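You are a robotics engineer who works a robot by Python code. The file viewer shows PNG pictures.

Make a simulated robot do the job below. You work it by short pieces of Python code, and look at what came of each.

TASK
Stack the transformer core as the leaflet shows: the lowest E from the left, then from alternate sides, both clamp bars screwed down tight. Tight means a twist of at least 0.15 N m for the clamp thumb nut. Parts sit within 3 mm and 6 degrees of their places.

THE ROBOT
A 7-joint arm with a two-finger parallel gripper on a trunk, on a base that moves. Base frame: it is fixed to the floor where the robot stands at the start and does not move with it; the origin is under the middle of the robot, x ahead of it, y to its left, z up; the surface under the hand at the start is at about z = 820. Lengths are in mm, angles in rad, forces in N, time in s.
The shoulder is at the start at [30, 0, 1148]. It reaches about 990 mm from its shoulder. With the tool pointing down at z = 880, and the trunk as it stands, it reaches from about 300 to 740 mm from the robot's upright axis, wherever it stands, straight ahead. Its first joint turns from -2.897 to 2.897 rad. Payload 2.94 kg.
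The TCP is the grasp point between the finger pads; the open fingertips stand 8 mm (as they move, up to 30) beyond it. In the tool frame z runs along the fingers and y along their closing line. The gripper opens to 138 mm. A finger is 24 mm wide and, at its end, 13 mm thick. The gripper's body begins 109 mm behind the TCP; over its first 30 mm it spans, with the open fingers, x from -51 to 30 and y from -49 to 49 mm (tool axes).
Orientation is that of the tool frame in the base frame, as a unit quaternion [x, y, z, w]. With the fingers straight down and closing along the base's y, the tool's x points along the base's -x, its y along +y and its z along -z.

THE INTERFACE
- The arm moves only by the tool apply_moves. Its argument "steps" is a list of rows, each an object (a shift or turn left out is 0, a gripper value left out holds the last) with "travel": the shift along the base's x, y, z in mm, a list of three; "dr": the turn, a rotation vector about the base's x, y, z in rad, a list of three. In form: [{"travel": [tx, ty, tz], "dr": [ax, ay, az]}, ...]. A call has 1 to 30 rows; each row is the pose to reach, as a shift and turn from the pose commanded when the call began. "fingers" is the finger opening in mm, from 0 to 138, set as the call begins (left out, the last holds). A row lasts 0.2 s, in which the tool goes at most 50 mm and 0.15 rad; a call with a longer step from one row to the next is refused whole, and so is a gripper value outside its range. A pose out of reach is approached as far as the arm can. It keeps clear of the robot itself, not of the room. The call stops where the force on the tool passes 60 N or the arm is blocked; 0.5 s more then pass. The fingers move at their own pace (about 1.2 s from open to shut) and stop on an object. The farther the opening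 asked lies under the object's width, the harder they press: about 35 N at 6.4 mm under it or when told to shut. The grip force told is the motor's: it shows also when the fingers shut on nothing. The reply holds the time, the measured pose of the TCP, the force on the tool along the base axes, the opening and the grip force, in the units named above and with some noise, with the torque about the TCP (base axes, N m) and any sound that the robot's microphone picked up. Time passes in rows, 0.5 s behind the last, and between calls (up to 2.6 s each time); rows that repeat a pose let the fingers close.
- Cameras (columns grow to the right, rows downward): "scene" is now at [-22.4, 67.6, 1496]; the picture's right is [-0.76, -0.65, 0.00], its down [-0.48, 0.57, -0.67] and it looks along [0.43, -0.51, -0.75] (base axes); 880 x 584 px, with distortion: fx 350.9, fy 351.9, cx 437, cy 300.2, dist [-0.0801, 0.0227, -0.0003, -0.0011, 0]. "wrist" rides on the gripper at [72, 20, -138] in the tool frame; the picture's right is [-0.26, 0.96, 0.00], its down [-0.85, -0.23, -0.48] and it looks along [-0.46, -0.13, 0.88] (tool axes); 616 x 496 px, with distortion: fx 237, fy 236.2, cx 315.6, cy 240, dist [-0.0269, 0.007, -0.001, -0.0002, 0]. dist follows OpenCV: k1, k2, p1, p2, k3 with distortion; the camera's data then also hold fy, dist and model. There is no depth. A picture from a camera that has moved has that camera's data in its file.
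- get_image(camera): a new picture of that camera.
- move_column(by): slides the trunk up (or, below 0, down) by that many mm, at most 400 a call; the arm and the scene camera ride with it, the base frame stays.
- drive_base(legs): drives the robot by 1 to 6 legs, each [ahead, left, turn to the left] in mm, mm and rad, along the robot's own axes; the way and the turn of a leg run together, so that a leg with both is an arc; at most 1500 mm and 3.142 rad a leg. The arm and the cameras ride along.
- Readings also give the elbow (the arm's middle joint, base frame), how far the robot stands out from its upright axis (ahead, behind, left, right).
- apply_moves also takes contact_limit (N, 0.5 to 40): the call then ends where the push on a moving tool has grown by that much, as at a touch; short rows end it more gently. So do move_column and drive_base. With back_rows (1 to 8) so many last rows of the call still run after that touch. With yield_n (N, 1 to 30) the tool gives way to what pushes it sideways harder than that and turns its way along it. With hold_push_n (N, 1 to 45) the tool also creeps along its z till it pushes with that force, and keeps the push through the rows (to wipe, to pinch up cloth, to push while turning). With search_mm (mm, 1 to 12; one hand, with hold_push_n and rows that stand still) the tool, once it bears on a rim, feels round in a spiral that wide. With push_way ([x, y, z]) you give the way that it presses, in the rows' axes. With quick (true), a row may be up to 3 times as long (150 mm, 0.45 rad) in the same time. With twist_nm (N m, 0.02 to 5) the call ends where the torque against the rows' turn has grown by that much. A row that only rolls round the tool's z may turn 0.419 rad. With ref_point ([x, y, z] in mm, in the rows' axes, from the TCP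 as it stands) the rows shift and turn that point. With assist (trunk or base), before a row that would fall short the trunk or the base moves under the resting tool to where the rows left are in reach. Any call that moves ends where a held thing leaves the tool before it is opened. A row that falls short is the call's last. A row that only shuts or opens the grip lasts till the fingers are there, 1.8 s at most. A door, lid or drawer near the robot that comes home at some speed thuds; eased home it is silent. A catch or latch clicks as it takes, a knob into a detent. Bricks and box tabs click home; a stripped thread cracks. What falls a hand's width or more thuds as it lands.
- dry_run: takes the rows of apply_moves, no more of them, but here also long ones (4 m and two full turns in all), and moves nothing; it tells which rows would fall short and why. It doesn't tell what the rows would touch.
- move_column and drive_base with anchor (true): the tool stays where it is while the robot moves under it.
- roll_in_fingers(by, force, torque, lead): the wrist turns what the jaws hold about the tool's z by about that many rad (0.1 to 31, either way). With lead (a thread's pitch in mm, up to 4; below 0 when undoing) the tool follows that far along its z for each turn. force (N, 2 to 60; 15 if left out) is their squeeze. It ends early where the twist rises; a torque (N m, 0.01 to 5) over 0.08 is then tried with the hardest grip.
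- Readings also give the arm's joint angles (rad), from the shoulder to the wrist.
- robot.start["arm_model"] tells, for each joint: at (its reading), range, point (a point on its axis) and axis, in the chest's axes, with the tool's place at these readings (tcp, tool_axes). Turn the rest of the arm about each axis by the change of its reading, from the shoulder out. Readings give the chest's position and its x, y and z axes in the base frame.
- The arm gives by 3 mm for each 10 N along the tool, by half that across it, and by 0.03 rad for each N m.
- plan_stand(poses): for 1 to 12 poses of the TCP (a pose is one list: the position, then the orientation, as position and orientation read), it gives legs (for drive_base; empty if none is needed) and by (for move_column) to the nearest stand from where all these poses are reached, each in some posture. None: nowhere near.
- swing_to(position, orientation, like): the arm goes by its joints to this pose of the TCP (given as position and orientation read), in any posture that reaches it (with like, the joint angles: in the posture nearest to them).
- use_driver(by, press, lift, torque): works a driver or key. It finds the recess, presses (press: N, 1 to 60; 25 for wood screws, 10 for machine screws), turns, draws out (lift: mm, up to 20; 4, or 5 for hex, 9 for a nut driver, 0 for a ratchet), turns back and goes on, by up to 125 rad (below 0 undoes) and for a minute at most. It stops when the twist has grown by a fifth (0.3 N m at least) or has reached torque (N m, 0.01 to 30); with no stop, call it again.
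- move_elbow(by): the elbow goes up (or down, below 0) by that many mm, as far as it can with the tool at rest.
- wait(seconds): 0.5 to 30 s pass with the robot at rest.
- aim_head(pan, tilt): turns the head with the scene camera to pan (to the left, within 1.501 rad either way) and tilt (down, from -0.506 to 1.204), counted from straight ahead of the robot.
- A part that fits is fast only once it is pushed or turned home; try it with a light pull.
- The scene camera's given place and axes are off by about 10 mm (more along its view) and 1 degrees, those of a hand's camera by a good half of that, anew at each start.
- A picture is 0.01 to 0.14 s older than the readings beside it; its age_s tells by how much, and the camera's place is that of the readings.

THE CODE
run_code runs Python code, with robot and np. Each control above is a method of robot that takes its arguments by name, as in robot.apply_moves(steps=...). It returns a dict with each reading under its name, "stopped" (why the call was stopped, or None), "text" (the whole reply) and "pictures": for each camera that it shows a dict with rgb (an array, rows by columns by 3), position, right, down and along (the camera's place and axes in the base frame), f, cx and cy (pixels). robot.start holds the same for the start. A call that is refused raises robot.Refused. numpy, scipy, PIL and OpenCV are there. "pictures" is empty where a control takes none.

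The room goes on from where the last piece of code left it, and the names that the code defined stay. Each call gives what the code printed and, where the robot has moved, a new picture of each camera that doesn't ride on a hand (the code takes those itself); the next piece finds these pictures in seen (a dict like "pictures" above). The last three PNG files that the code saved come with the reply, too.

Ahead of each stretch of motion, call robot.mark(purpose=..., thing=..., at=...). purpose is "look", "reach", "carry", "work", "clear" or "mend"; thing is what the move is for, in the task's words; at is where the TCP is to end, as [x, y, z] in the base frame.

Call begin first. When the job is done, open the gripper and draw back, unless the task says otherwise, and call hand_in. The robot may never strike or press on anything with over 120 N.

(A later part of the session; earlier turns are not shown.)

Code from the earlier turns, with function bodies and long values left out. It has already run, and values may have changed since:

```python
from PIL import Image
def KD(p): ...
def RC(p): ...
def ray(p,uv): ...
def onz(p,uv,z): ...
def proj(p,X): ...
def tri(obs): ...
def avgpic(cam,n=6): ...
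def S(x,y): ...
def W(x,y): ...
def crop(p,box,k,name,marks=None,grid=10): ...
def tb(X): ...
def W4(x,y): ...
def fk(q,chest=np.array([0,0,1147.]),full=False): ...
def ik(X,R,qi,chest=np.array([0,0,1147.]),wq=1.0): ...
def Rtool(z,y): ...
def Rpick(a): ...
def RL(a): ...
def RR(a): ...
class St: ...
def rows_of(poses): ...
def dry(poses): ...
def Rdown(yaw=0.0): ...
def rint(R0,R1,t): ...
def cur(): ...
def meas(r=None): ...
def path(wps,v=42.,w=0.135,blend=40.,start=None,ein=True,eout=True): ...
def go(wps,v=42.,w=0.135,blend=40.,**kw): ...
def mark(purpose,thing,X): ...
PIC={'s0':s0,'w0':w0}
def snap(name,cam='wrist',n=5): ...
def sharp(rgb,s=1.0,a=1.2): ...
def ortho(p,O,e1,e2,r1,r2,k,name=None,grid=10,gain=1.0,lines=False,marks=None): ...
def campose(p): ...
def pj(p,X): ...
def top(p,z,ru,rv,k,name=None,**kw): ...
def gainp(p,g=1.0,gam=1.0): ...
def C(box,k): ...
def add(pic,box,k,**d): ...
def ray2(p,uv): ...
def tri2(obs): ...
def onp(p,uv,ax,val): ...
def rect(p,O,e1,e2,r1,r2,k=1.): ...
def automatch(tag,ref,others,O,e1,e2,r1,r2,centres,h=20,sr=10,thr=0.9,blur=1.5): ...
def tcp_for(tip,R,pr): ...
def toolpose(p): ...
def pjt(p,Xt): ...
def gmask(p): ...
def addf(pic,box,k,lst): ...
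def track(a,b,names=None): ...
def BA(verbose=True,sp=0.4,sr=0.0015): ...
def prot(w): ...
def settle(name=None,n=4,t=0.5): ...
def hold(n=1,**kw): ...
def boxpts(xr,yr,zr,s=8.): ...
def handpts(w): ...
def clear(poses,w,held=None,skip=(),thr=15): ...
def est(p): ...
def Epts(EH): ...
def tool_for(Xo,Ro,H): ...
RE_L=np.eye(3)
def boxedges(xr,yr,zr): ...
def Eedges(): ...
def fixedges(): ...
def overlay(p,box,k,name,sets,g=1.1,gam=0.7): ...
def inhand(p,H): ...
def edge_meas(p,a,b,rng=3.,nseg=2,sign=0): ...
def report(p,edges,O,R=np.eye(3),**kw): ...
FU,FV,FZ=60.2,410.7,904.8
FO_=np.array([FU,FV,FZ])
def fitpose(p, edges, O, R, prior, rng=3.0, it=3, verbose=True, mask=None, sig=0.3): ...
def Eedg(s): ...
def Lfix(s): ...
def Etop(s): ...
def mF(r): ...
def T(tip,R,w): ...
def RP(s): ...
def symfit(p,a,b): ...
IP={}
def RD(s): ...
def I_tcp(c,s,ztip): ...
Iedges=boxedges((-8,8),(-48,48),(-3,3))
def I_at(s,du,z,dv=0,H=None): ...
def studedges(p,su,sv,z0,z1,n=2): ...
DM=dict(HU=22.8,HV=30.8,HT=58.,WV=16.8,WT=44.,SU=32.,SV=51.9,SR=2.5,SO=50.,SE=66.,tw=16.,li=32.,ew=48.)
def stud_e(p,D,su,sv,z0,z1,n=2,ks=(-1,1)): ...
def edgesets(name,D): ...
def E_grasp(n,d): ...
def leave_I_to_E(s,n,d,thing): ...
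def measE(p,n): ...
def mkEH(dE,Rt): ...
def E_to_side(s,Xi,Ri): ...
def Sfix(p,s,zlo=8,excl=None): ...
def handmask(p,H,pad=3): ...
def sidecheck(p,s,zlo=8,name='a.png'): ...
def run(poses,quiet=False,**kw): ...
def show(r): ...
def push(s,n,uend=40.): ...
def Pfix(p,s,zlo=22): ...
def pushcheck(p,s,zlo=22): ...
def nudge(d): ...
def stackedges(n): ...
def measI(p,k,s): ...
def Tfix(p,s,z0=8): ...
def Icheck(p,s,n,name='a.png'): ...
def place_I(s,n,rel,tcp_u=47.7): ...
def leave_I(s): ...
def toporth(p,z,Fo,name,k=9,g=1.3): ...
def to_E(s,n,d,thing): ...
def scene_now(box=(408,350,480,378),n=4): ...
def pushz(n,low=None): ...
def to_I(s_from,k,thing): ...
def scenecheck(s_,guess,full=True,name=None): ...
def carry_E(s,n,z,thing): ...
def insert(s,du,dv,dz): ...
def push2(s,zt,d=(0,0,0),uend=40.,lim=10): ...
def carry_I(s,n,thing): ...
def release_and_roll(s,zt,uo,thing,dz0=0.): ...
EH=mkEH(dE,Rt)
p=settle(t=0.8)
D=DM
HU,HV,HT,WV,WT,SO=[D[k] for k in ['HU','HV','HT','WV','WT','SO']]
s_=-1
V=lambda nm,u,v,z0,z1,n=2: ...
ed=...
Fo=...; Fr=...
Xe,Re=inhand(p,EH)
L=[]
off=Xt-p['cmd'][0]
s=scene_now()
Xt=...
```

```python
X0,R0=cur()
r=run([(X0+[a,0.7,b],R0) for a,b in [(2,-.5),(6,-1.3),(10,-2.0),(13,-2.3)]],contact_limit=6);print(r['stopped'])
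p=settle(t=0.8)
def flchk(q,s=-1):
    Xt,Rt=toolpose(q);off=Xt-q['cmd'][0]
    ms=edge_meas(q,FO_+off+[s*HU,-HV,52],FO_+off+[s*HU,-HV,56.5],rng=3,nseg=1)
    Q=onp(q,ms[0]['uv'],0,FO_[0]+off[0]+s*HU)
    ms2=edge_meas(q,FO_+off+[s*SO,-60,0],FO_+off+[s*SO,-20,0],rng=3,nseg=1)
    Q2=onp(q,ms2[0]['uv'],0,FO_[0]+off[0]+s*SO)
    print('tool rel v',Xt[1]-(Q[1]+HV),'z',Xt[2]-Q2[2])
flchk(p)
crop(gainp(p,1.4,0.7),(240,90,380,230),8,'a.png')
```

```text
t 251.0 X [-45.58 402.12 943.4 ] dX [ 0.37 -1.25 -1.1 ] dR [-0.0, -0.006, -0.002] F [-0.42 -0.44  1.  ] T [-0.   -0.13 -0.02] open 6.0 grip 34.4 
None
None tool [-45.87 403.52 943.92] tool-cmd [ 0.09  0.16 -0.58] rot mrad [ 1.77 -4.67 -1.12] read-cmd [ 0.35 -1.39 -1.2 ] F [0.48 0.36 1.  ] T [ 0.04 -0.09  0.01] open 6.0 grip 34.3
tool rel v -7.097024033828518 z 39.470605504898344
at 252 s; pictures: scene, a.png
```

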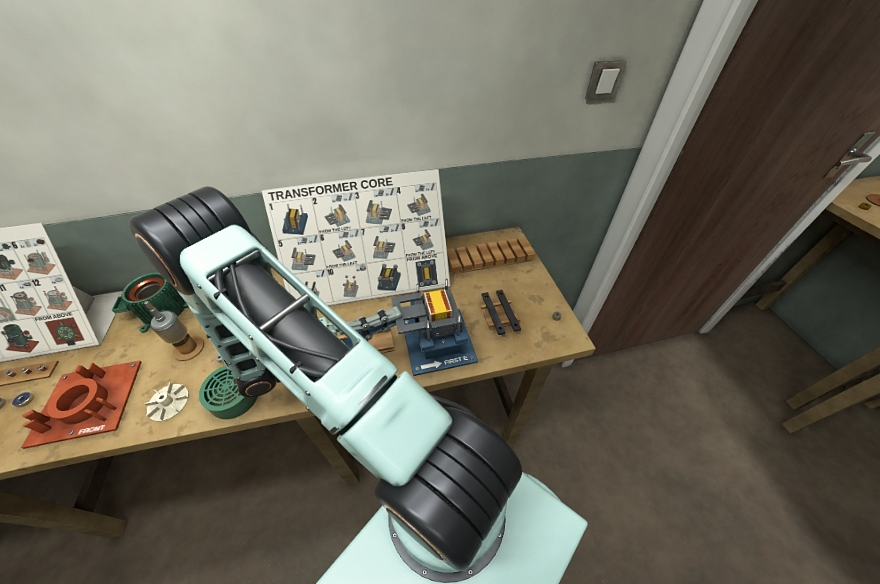

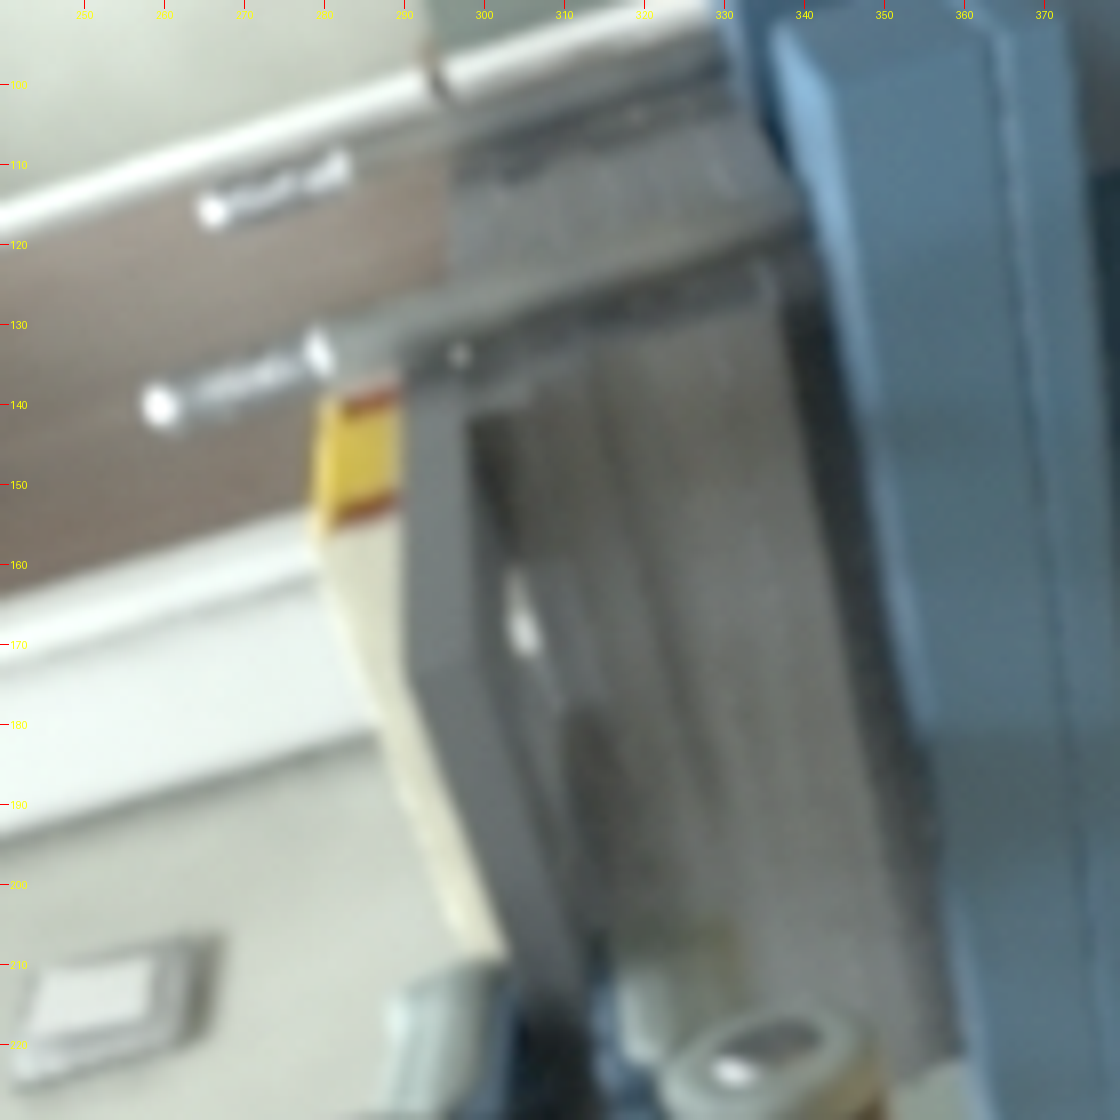

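```python
X0,R0=cur()
r=run([(X0+[a,-0.3,b],R0) for a,b in [(2,0),(5,0),(8,0.1),(12,0.3),(17,0.4),(22,0.4),(27,0.4),(30.5,0.4),(32,0.4)]],contact_limit=6);print(r['stopped'])
p=settle(t=0.5);flchk(p)
crop(gainp(p,1.4,0.7),(220,90,380,250),7,'a.png')
```

```text
t 253.9 X [-12.85 403.9  944.3 ] dX [ 1.11  0.83 -0.6 ] dR [-0.003, 0.002, -0.004] F [-0.2  0.1 -2. ] T [-0.   0.1  0. ] open 6.0 grip 33.8 
None
None tool [-12.32 403.5  944.77] tool-cmd [ 1.63  0.43 -0.13] rot mrad [-2.01  1.88 -1.86] read-cmd [ 0.89  0.79 -0.6 ] F [-0.3 -0.1 -2.3] T [-0.01  0.07 -0.01] open 6.0 grip 35.0
tool rel v -7.004136053848697 z 40.73191435782428
at 254 s; pictures: scene, a.png
```

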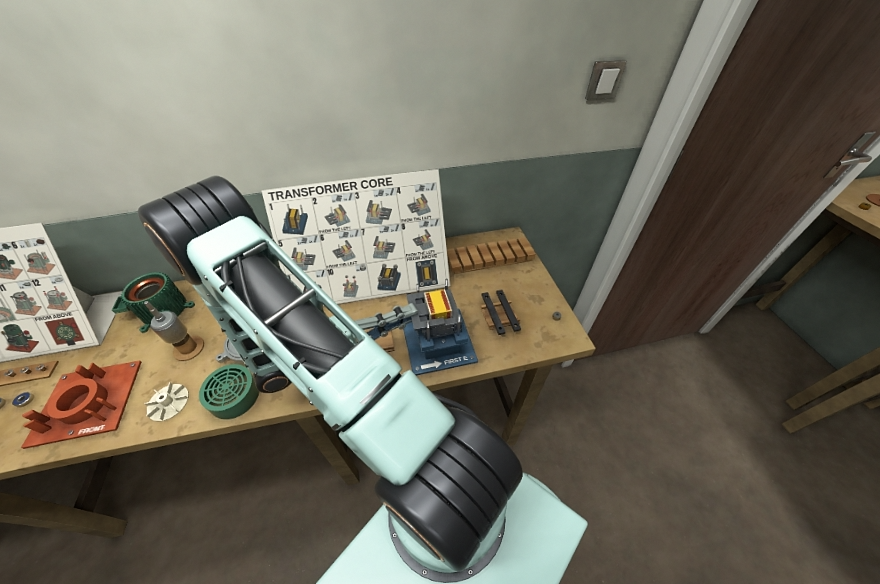

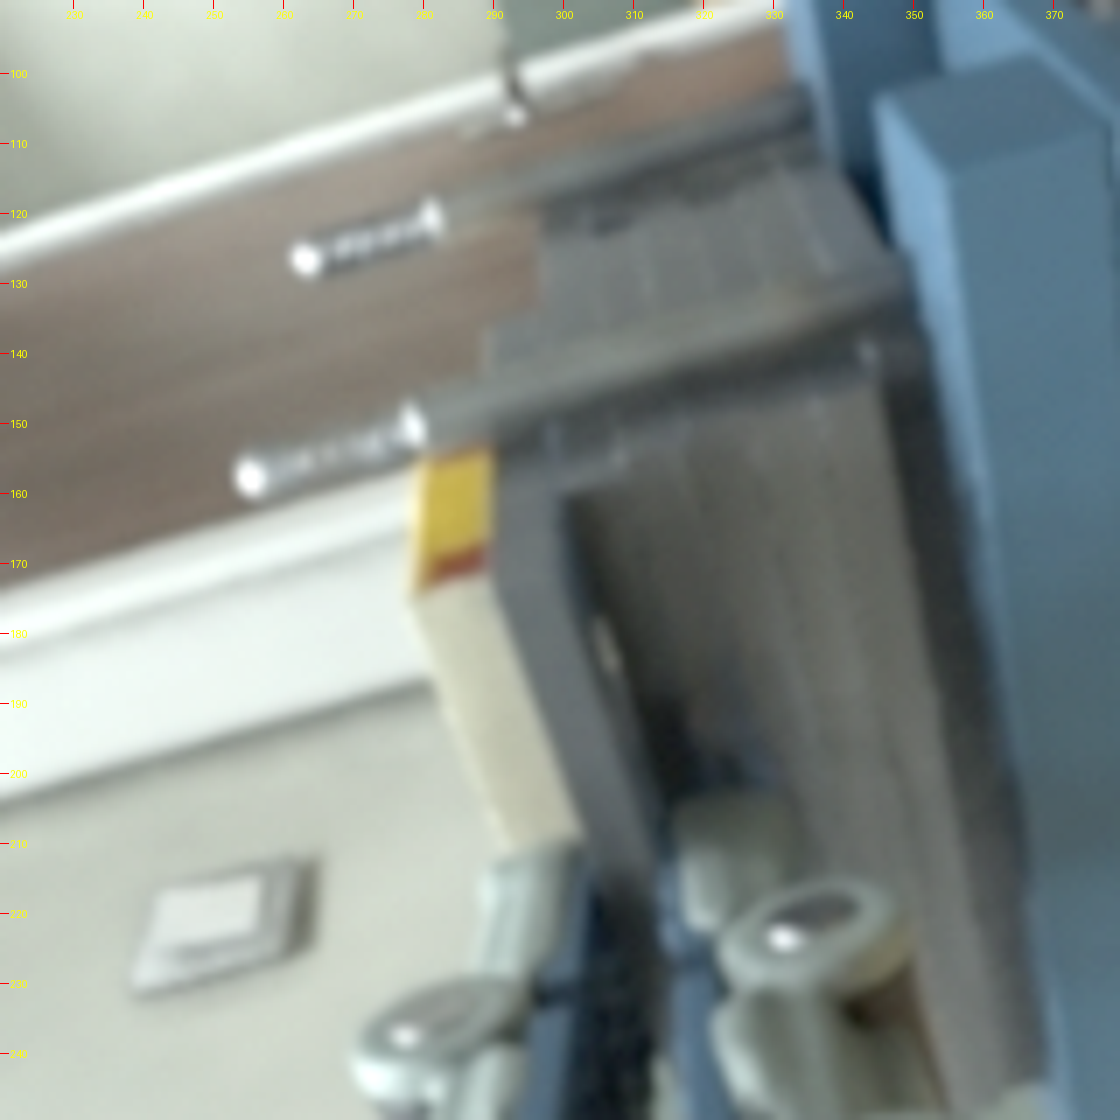

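```python
zt=FZ+18+1.8+12
r=release_and_roll(-1,zt,60,'E of layer 7',-0.8);print(r['stopped'])
p=settle(t=0.5);Fo,Fr=pushcheck(p,-1,44)
overlay(p,(200,100,440,330),4.5,'a.png',[(Fo+(fixedges()-FO_)@Fr.T,(255,0,0))])
```

```text
t 256.0 X [-35.31 403.61 944.9 ] dX [0.65 0.54 0.  ] dR [0.0, 0.003, -0.004] F [-0.08 -0.06 -0.7 ] T [-0.01 -0.01  0.  ] open 12.6 grip 0.0 
clear: {} 14 rows
t 259.2 X [-34.21 410.95 936.8 ] dX [-0.42  0.25  0.2 ] dR [0.003, 0.002, -0.002] F [-0.68  0.24  0.6 ] T [-0.04 -0.02  0.02] open 39.9 grip 0.1 
None
None tool [-33.16 410.23 938.98] tool-cmd [ 0.64 -0.47  2.38] rot mrad [3.98 2.13 0.69] read-cmd [-0.62  0.35  0.  ] F [-0.04  0.72  0.4 ] T [-0.02  0.02 -0.01] open 39.9 grip 0.0
  d [-0.36 -0.53 -0.65] mrad [ 0.44 -0.08 -0.37] sd [0.51 0.15 0.2 ] [1.93 2.   2.04] rms 0.24
  pad bottom corner rel [-63.66   0.6   20.78] cmd [-63.99   0.    20.2 ]
at 260 s; pictures: scene, a.png
```

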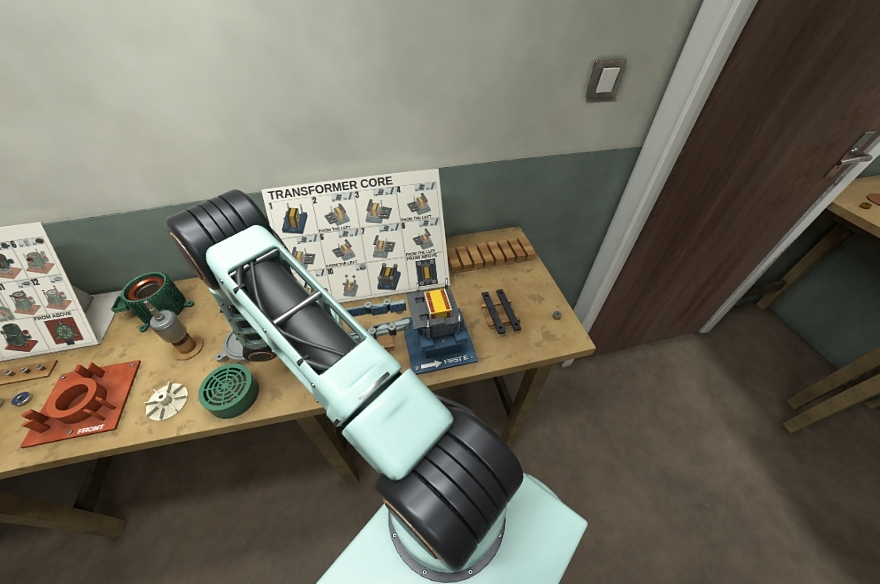

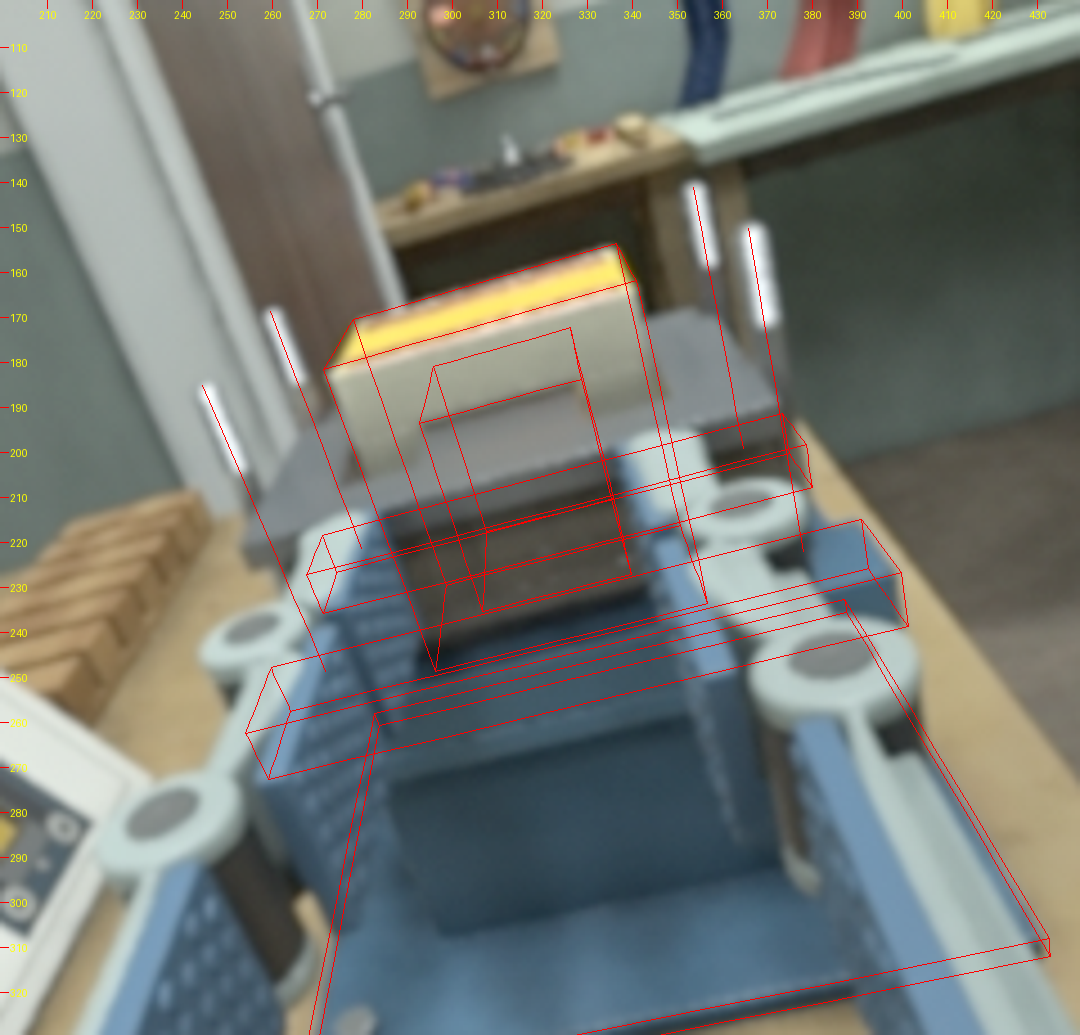

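```python
r=push2(-1,zt,d=(0,0,0),uend=39.7);print(r['stopped'])
p=settle(t=0.5);Fo,Fr=pushcheck(p,-1,44)
overlay(p,(200,100,440,330),4.5,'a.png',[(Fo+(fixedges()-FO_)@Fr.T,(255,0,0)),(Fo+(stackedges(7)-FO_)@Fr.T,(0,255,0))])
crop(gainp(p,1.4,0.7),(220,130,420,290),5.5,'b.png')
```

```text
t 261.5 X [-10.65 410.95 935.  ] dX [-1.16  0.25 -1.6 ] dR [0.003, 0.0, 0.003] F [-1.56 -0.42  0.  ] T [0.02 0.02 0.  ] open 39.9 grip 0.2 
None
None tool [ -9.54 410.64 936.66] tool-cmd [-0.05 -0.06  0.06] rot mrad [4.68 2.43 1.91] read-cmd [-1.12  0.03 -1.3 ] F [-1.02  0.86 -0.9 ] T [-0.03 -0.01  0.02] open 39.9 grip 0.0
  d [ 0.19 -0.53 -0.1 ] mrad [ 0.56  0.21 -0.58] sd [0.46 0.15 0.2 ] [1.94 2.01 2.1 ] rms 0.31
  pad bottom corner rel [-39.91   0.64  20.23] cmd [-39.69   0.    20.2 ]
at 262 s; pictures: scene, a.png, b.png
```

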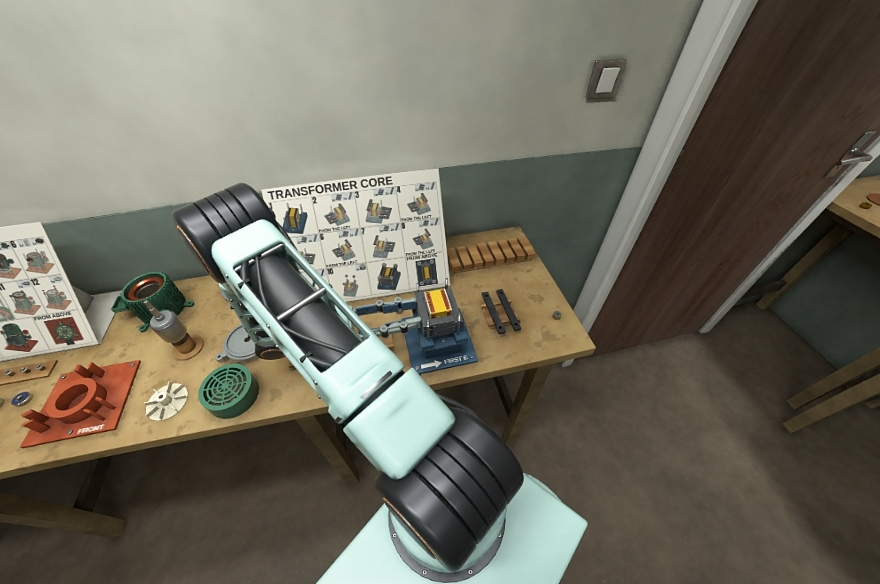

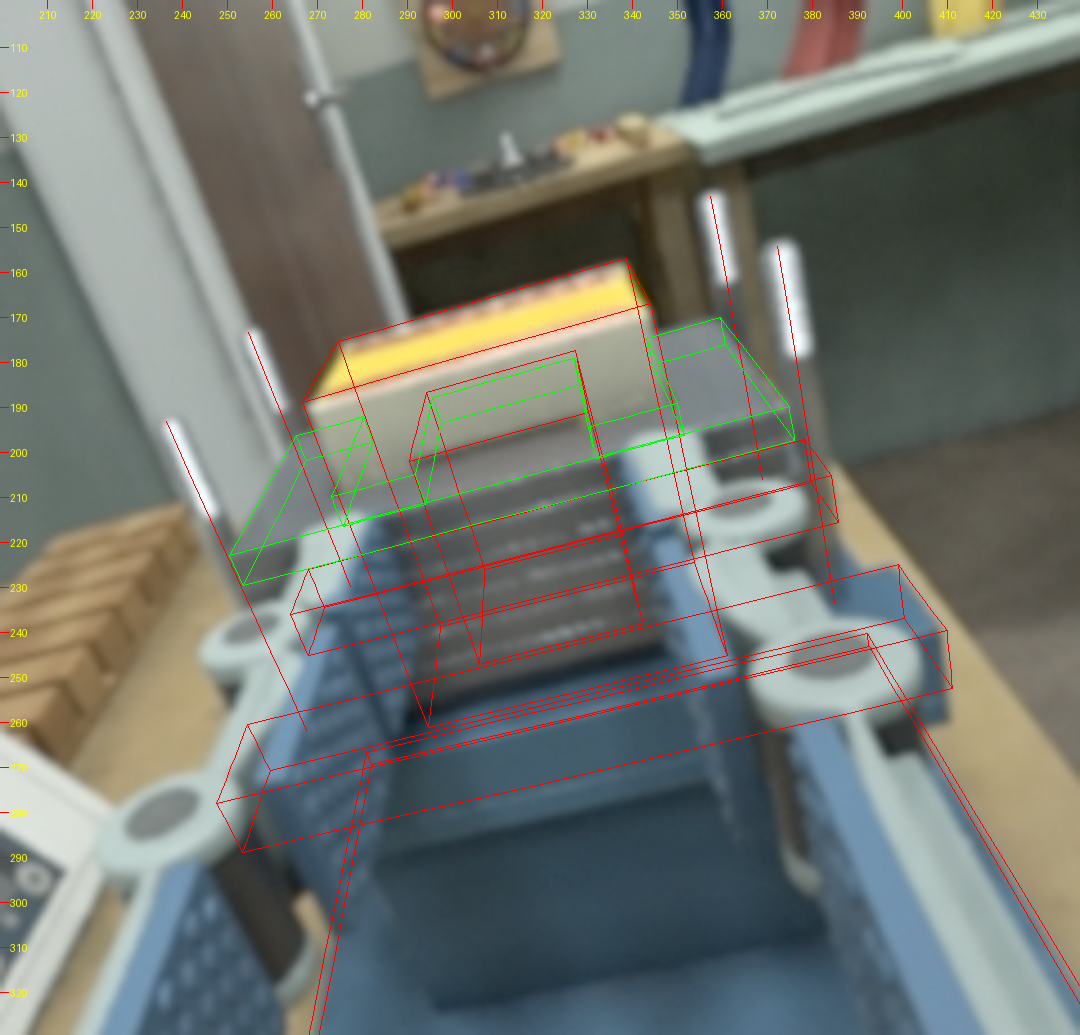

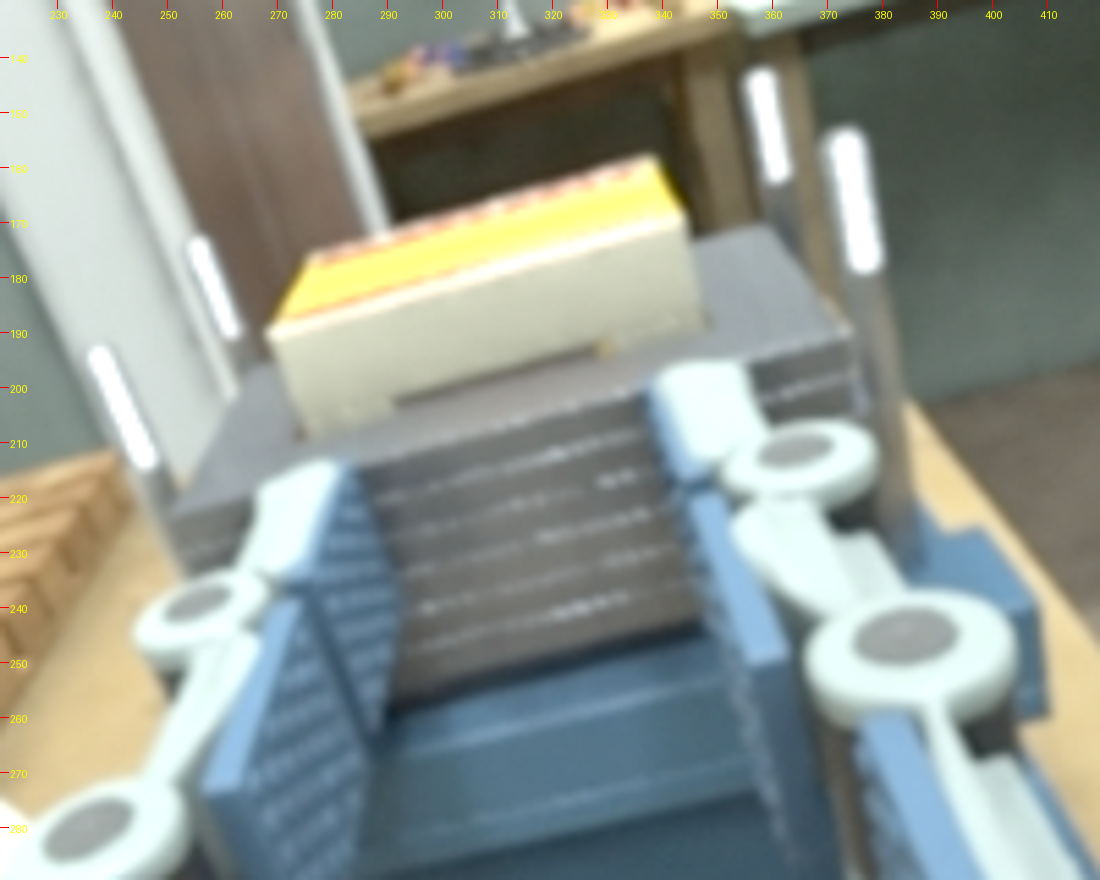

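```python
IP[6]=np.array([-244.5,437.2,837.8]);OFFI=14.8
r=to_I(-1,6,'I bar of layer 7');print(r['stopped'])
p=settle();h=measI(p,6,1)
Xt,Rt=toolpose(p)
overlay(p,(190,150,450,380),4,'a.png',[(Xt+Rt@h+Iedges,(0,255,0))])
PIC['i7pick']=p
Image.fromarray(gainp(p,1.1,0.8)['rgb']).resize((1232,992),Image.BICUBIC).save('b.png')
```

```text
clear: {} 14 rows
t 265.9 X [-229.27  436.48  854.7 ] dX [ 0.43 -0.72 -1.4 ] dR [0.003, -0.004, 0.005] F [-0.02  0.36 -0.4 ] T [0.   0.01 0.02] open 108.0 grip 0.0 
None
None tool [-229.63  436.77  855.79] tool-cmd [ 0.07 -0.43 -0.31] rot mrad [ 4.2  -2.66  4.46] read-cmd [ 0.53 -0.52 -1.4 ] F [-0.68  0.24  1.  ] T [-0.02 -0.    0.  ] open 108.0 grip 0.0
  d [ 0.16  0.17 -0.2 ] mrad [-0.07  0.1   4.96] sd [0.23 0.18 0.39] [2.   2.   4.03] rms 0.08
  in hand [-14.7   -0.14  21.46] yaw mrad 0.5062403984407465
at 266 s; pictures: scene, a.png, b.png
```

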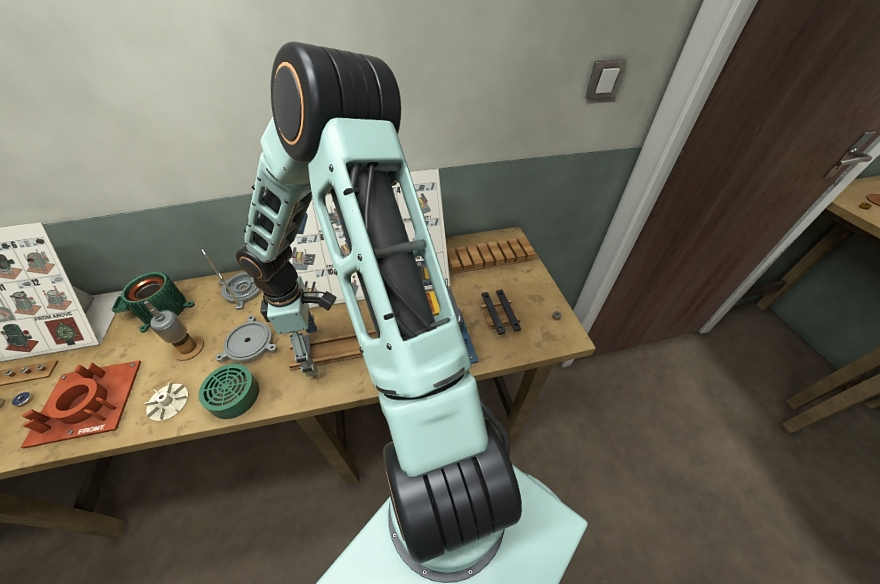

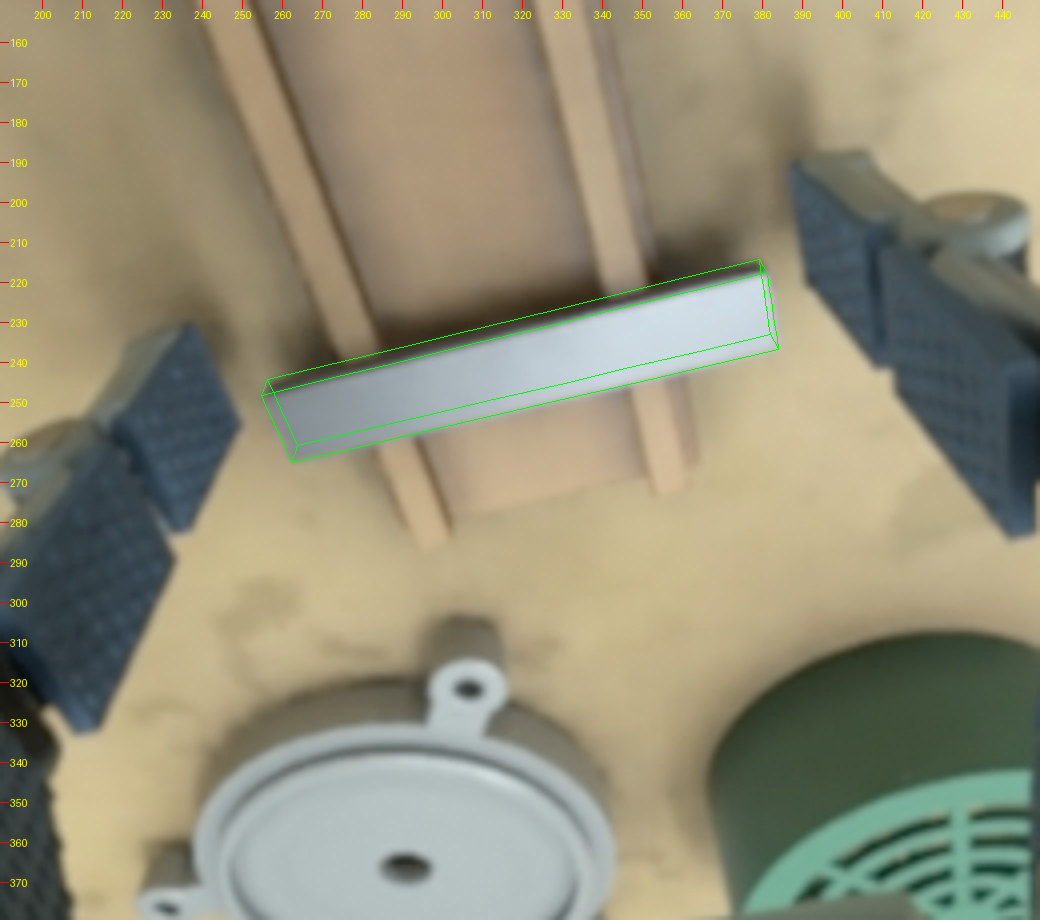

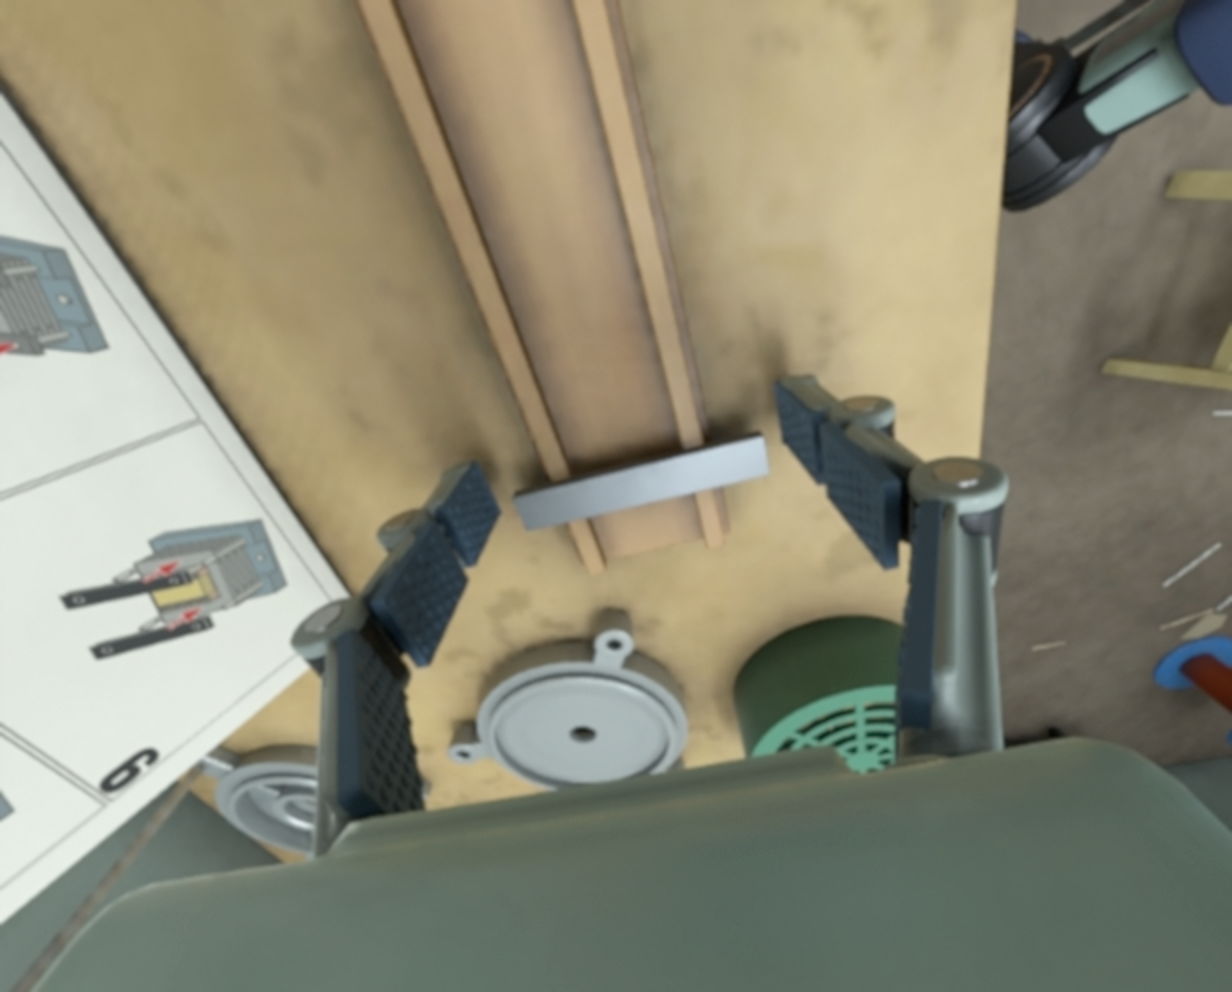

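```python
IH=np.array([h[0],0,h[2]])
r=carry_I(1,7,'I bar of layer 7');print(r['stopped'])
p=settle(t=0.8);PIC['i7hover']=p;rel=Icheck(p,1,7)
Image.fromarray(gainp(p,1.1,0.8)['rgb']).resize((1232,992),Image.BICUBIC).save('b.png')
```

```text
t 267.6 X [-229.17  436.68  854.9 ] dX [ 0.53 -0.52 -1.2 ] dR [0.003, -0.004, 0.005] F [ 0.09 -0.31  0.24] T [0.   0.01 0.04] open 96.3 grip 33.8 
clear: {'Irest': (13.1, 0, 'held'), 'stud+1-1': (3.9, 15, 'held'), 'stud+1+1': (4.1, 15, 'held')} 16 rows
t 271.4 X [121.07 410.4  972.3 ] dX [ 0.17 -0.3   1.04] dR [0.003, -0.004, 0.005] F [-0.02  0.36 -0.5 ] T [-0.02 -0.01  0.01] open 96.3 grip 33.3 
None
None tool [119.98 410.62 971.81] tool-cmd [-0.92 -0.08  0.55] rot mrad [ 2.01 -3.22  2.85] read-cmd [ 0.09 -0.36  1.24] F [ 0.56 -0.08 -0.8 ] T [ 0.01 -0.02 -0.02] open 96.3 grip 34.2
  d [ 0.55 -0.63  0.15] mrad [-0.11  1.11  0.35] sd [0.26 0.17 0.32] [1.97 2.28 2.42] rms 0.30
  d [-0.06 -0.32 -0.08] mrad [-0.14  0.28  0.09] sd [0.19 0.23 0.29] [2.   2.02 4.13] rms 0.22
  I rel [45.41  0.29 44.77] [ 1.97 -4.05  2.59] by cmd [46.  0. 45.]
at 272 s; pictures: scene, a.png, b.png
```

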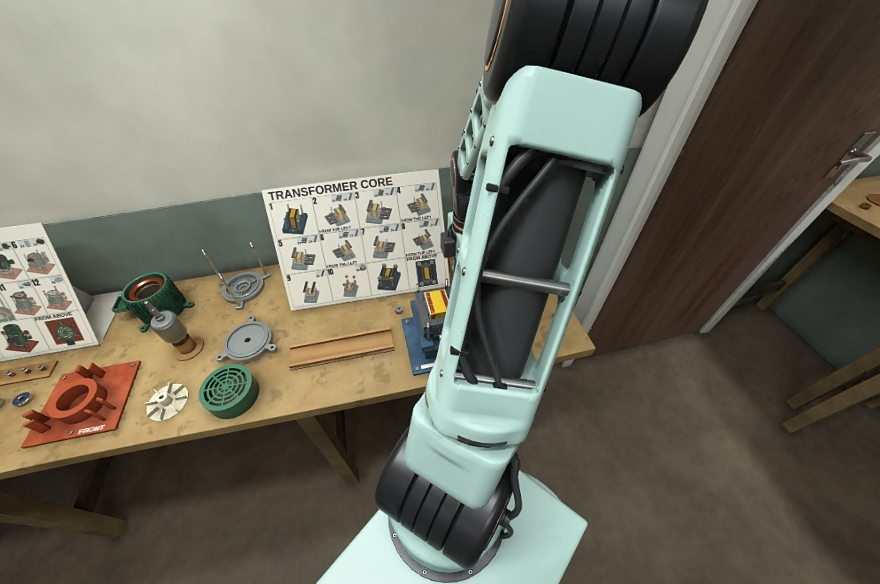

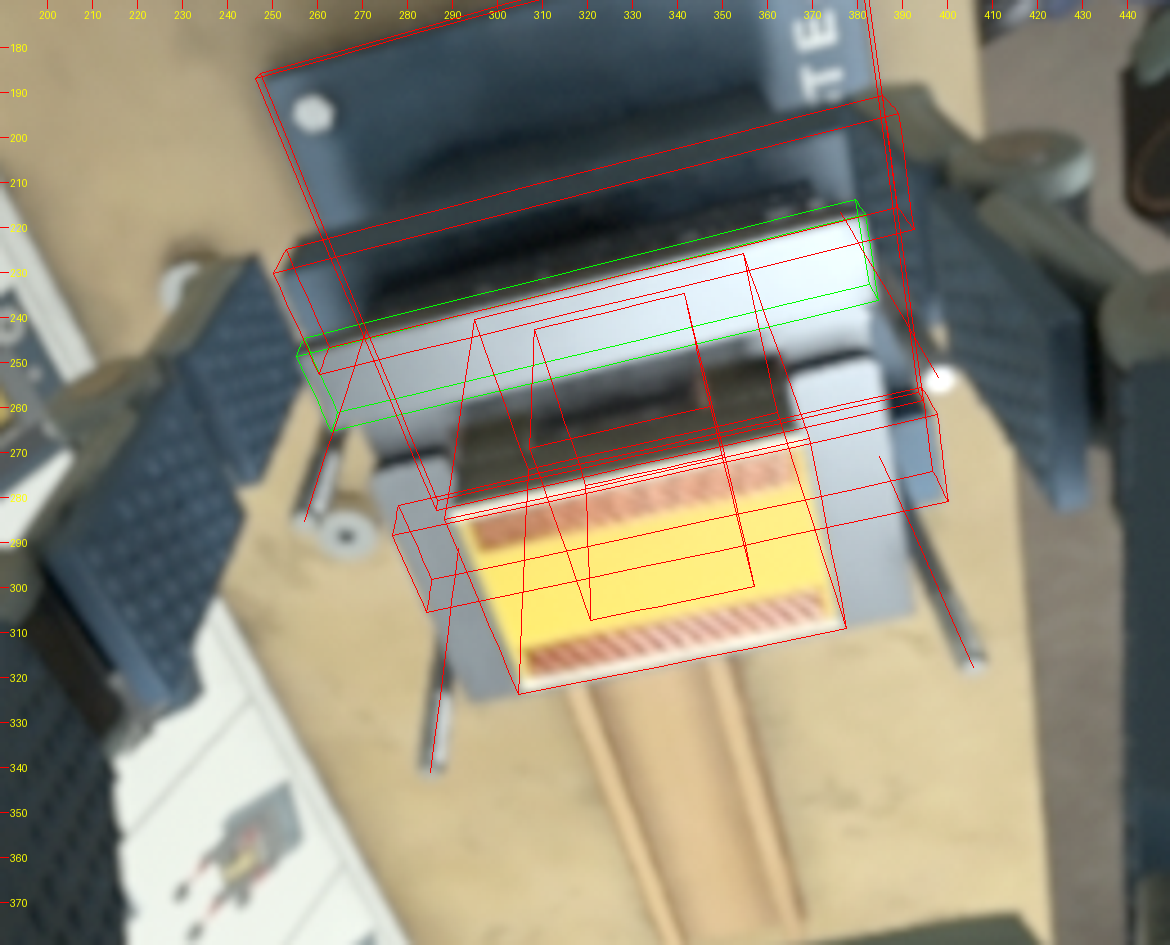

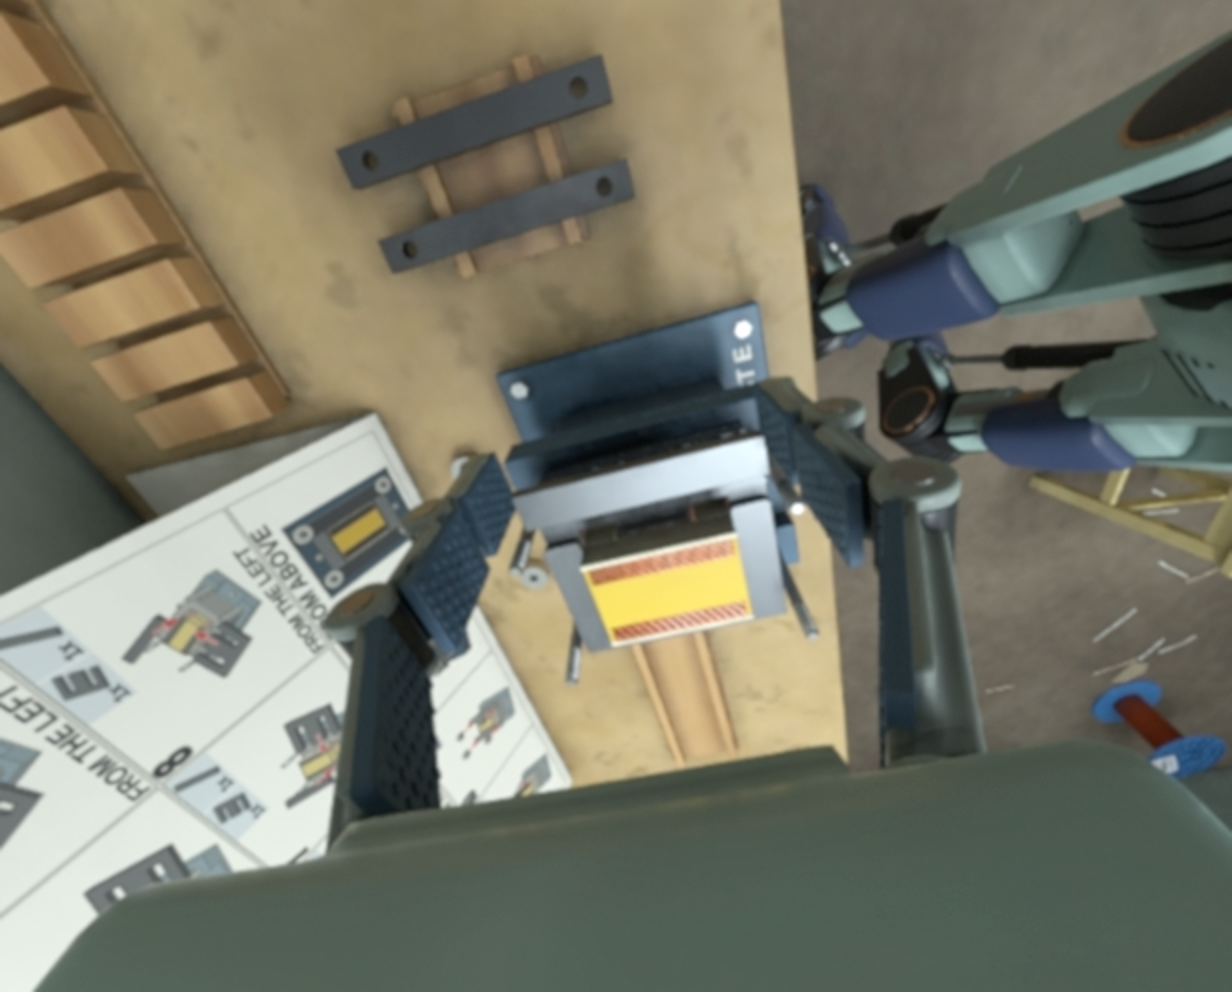

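```python
r=place_I(1,7,np.array([rel[0],rel[1]*0.6,rel[2]-0.3]),47.4);print(r['stopped'])
p=settle(t=0.6);PIC['i7set']=p;rel=Icheck(p,1,7)
crop(gainp(p,1.0,0.8),(230,190,430,350),5.5,'b.png')
```

```text
t 273.7 X [107.81 411.04 964.8 ] dX [-0.38  0.52 -1.09] dR [0.003, -0.004, 0.005] F [-0.14 -0.48 -0.5 ] T [ 0.04 -0.01 -0.01] open 96.3 grip 34.3 
None
None tool [108.7  412.2  965.06] tool-cmd [ 0.51  1.67 -0.82] rot mrad [ 0.72 -3.48  2.39] read-cmd [-0.3   0.58 -0.99] F [ 0.   0.  -1.2] T [ 0.01 -0.   -0.03] open 96.3 grip 34.2
  d [ 0.09 -1.2   0.68] mrad [0.11 0.77 0.48] sd [0.27 0.17 0.36] [1.97 2.08 2.42] rms 0.46
  d [0.08 0.01 0.13] mrad [ 0.03  0.23 -0.53] sd [0.18 0.17 0.28] [1.99 2.01 4.3 ] rms 0.16
  I rel [33.33  1.01 39.05] [ 0.64 -4.02  1.39] by cmd [33.29 -0.17 39.63]
at 274 s; pictures: scene, a.png, b.png
```

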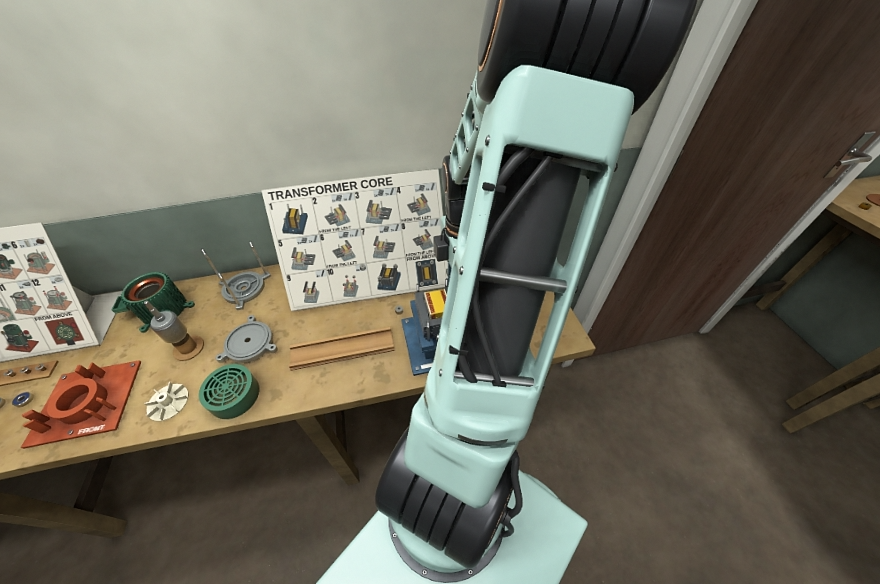

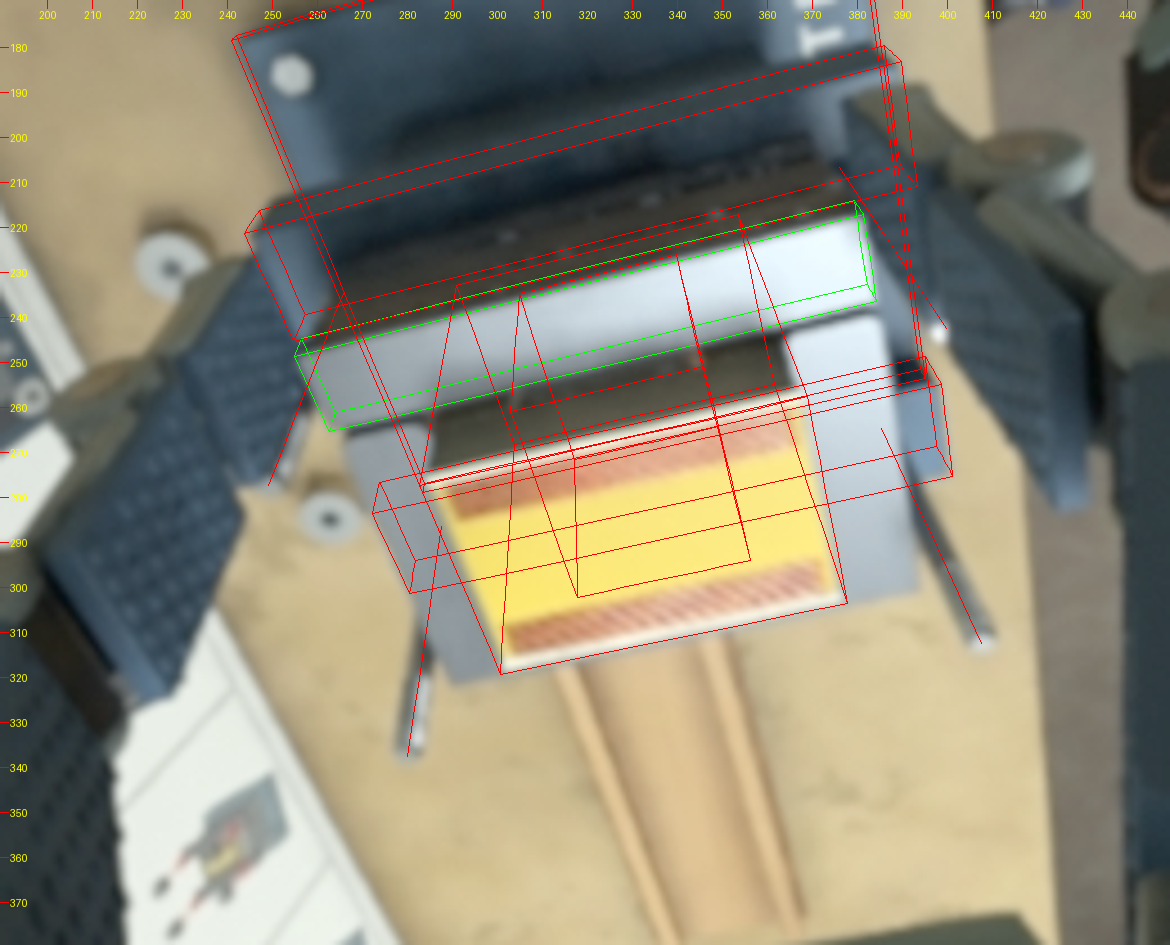

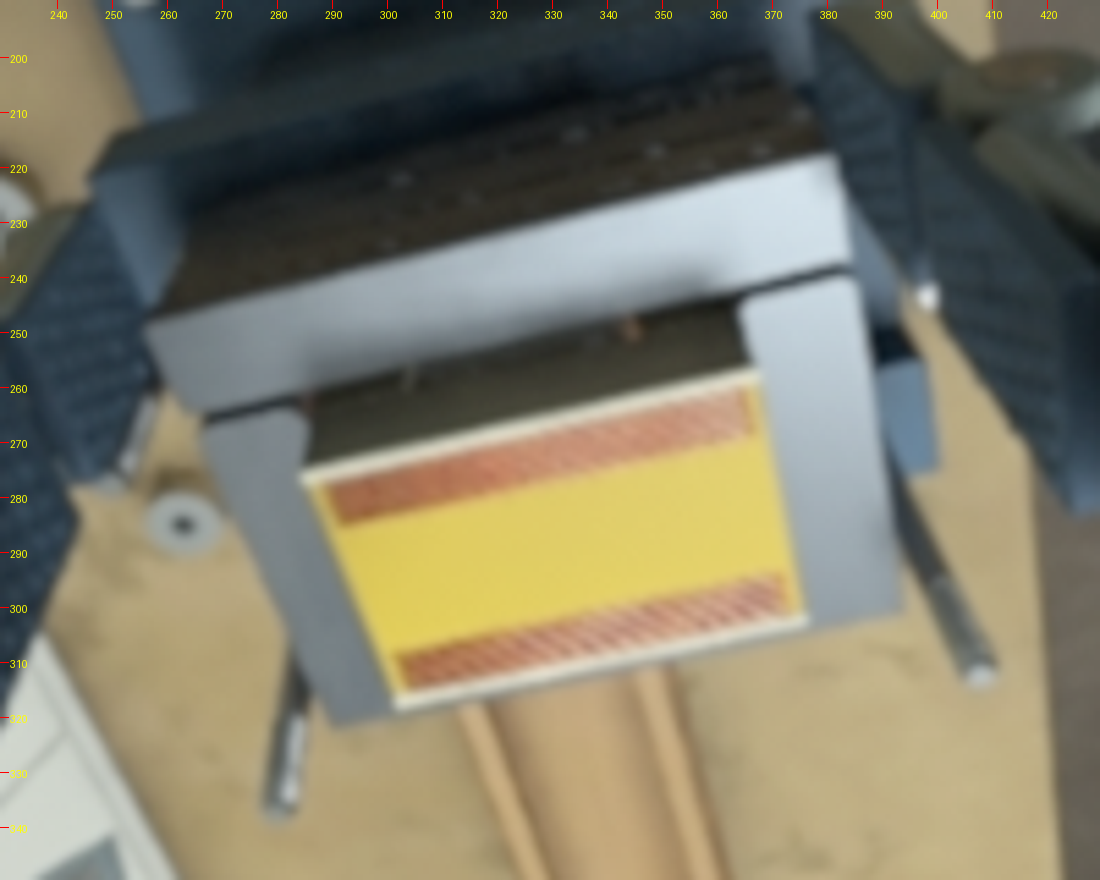

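```python
X0,R0=cur()
r=run([(X0+[-0.7,-0.4,-0.2],R0),(X0+[-1.4,-0.7,-0.3],R0)],contact_limit=3);print(r['stopped'])
p=settle(t=0.6);PIC['i7set2']=p;rel=Icheck(p,1,7)
crop(gainp(p,1.0,0.8),(230,190,430,350),5.5,'b.png')
```

```text
t 274.9 X [107.83 410.18 965.  ] dX [ 1.04  0.36 -0.59] dR [0.002, -0.005, 0.0] F [ 2.06  1.43 -0.1 ] T [ 0.01 -0.04 -0.1 ] open 96.3 grip 33.9 
None
None tool [107.28 408.96 965.84] tool-cmd [ 0.49 -0.87  0.25] rot mrad [ 0.69 -2.39 -1.58] read-cmd [ 0.94  0.16 -0.59] F [ 2.08  0.57 -0.1 ] T [ 0.02 -0.03 -0.07] open 96.3 grip 33.5
  d [-0.15 -0.81  0.96] mrad [-0.34  1.15  1.39] sd [0.28 0.17 0.37] [2.   2.31 2.53] rms 0.32
  d [ 0.14 -0.03  0.09] mrad [ 0.06  0.06 -0.11] sd [0.17 0.17 0.27] [1.99 1.99 3.77] rms 0.07
  I rel [32.19 -0.11 38.46] [ 1.09 -3.47 -3.07] by cmd [31.89 -0.87 39.33]
at 276 s; pictures: scene, a.png, b.png
```

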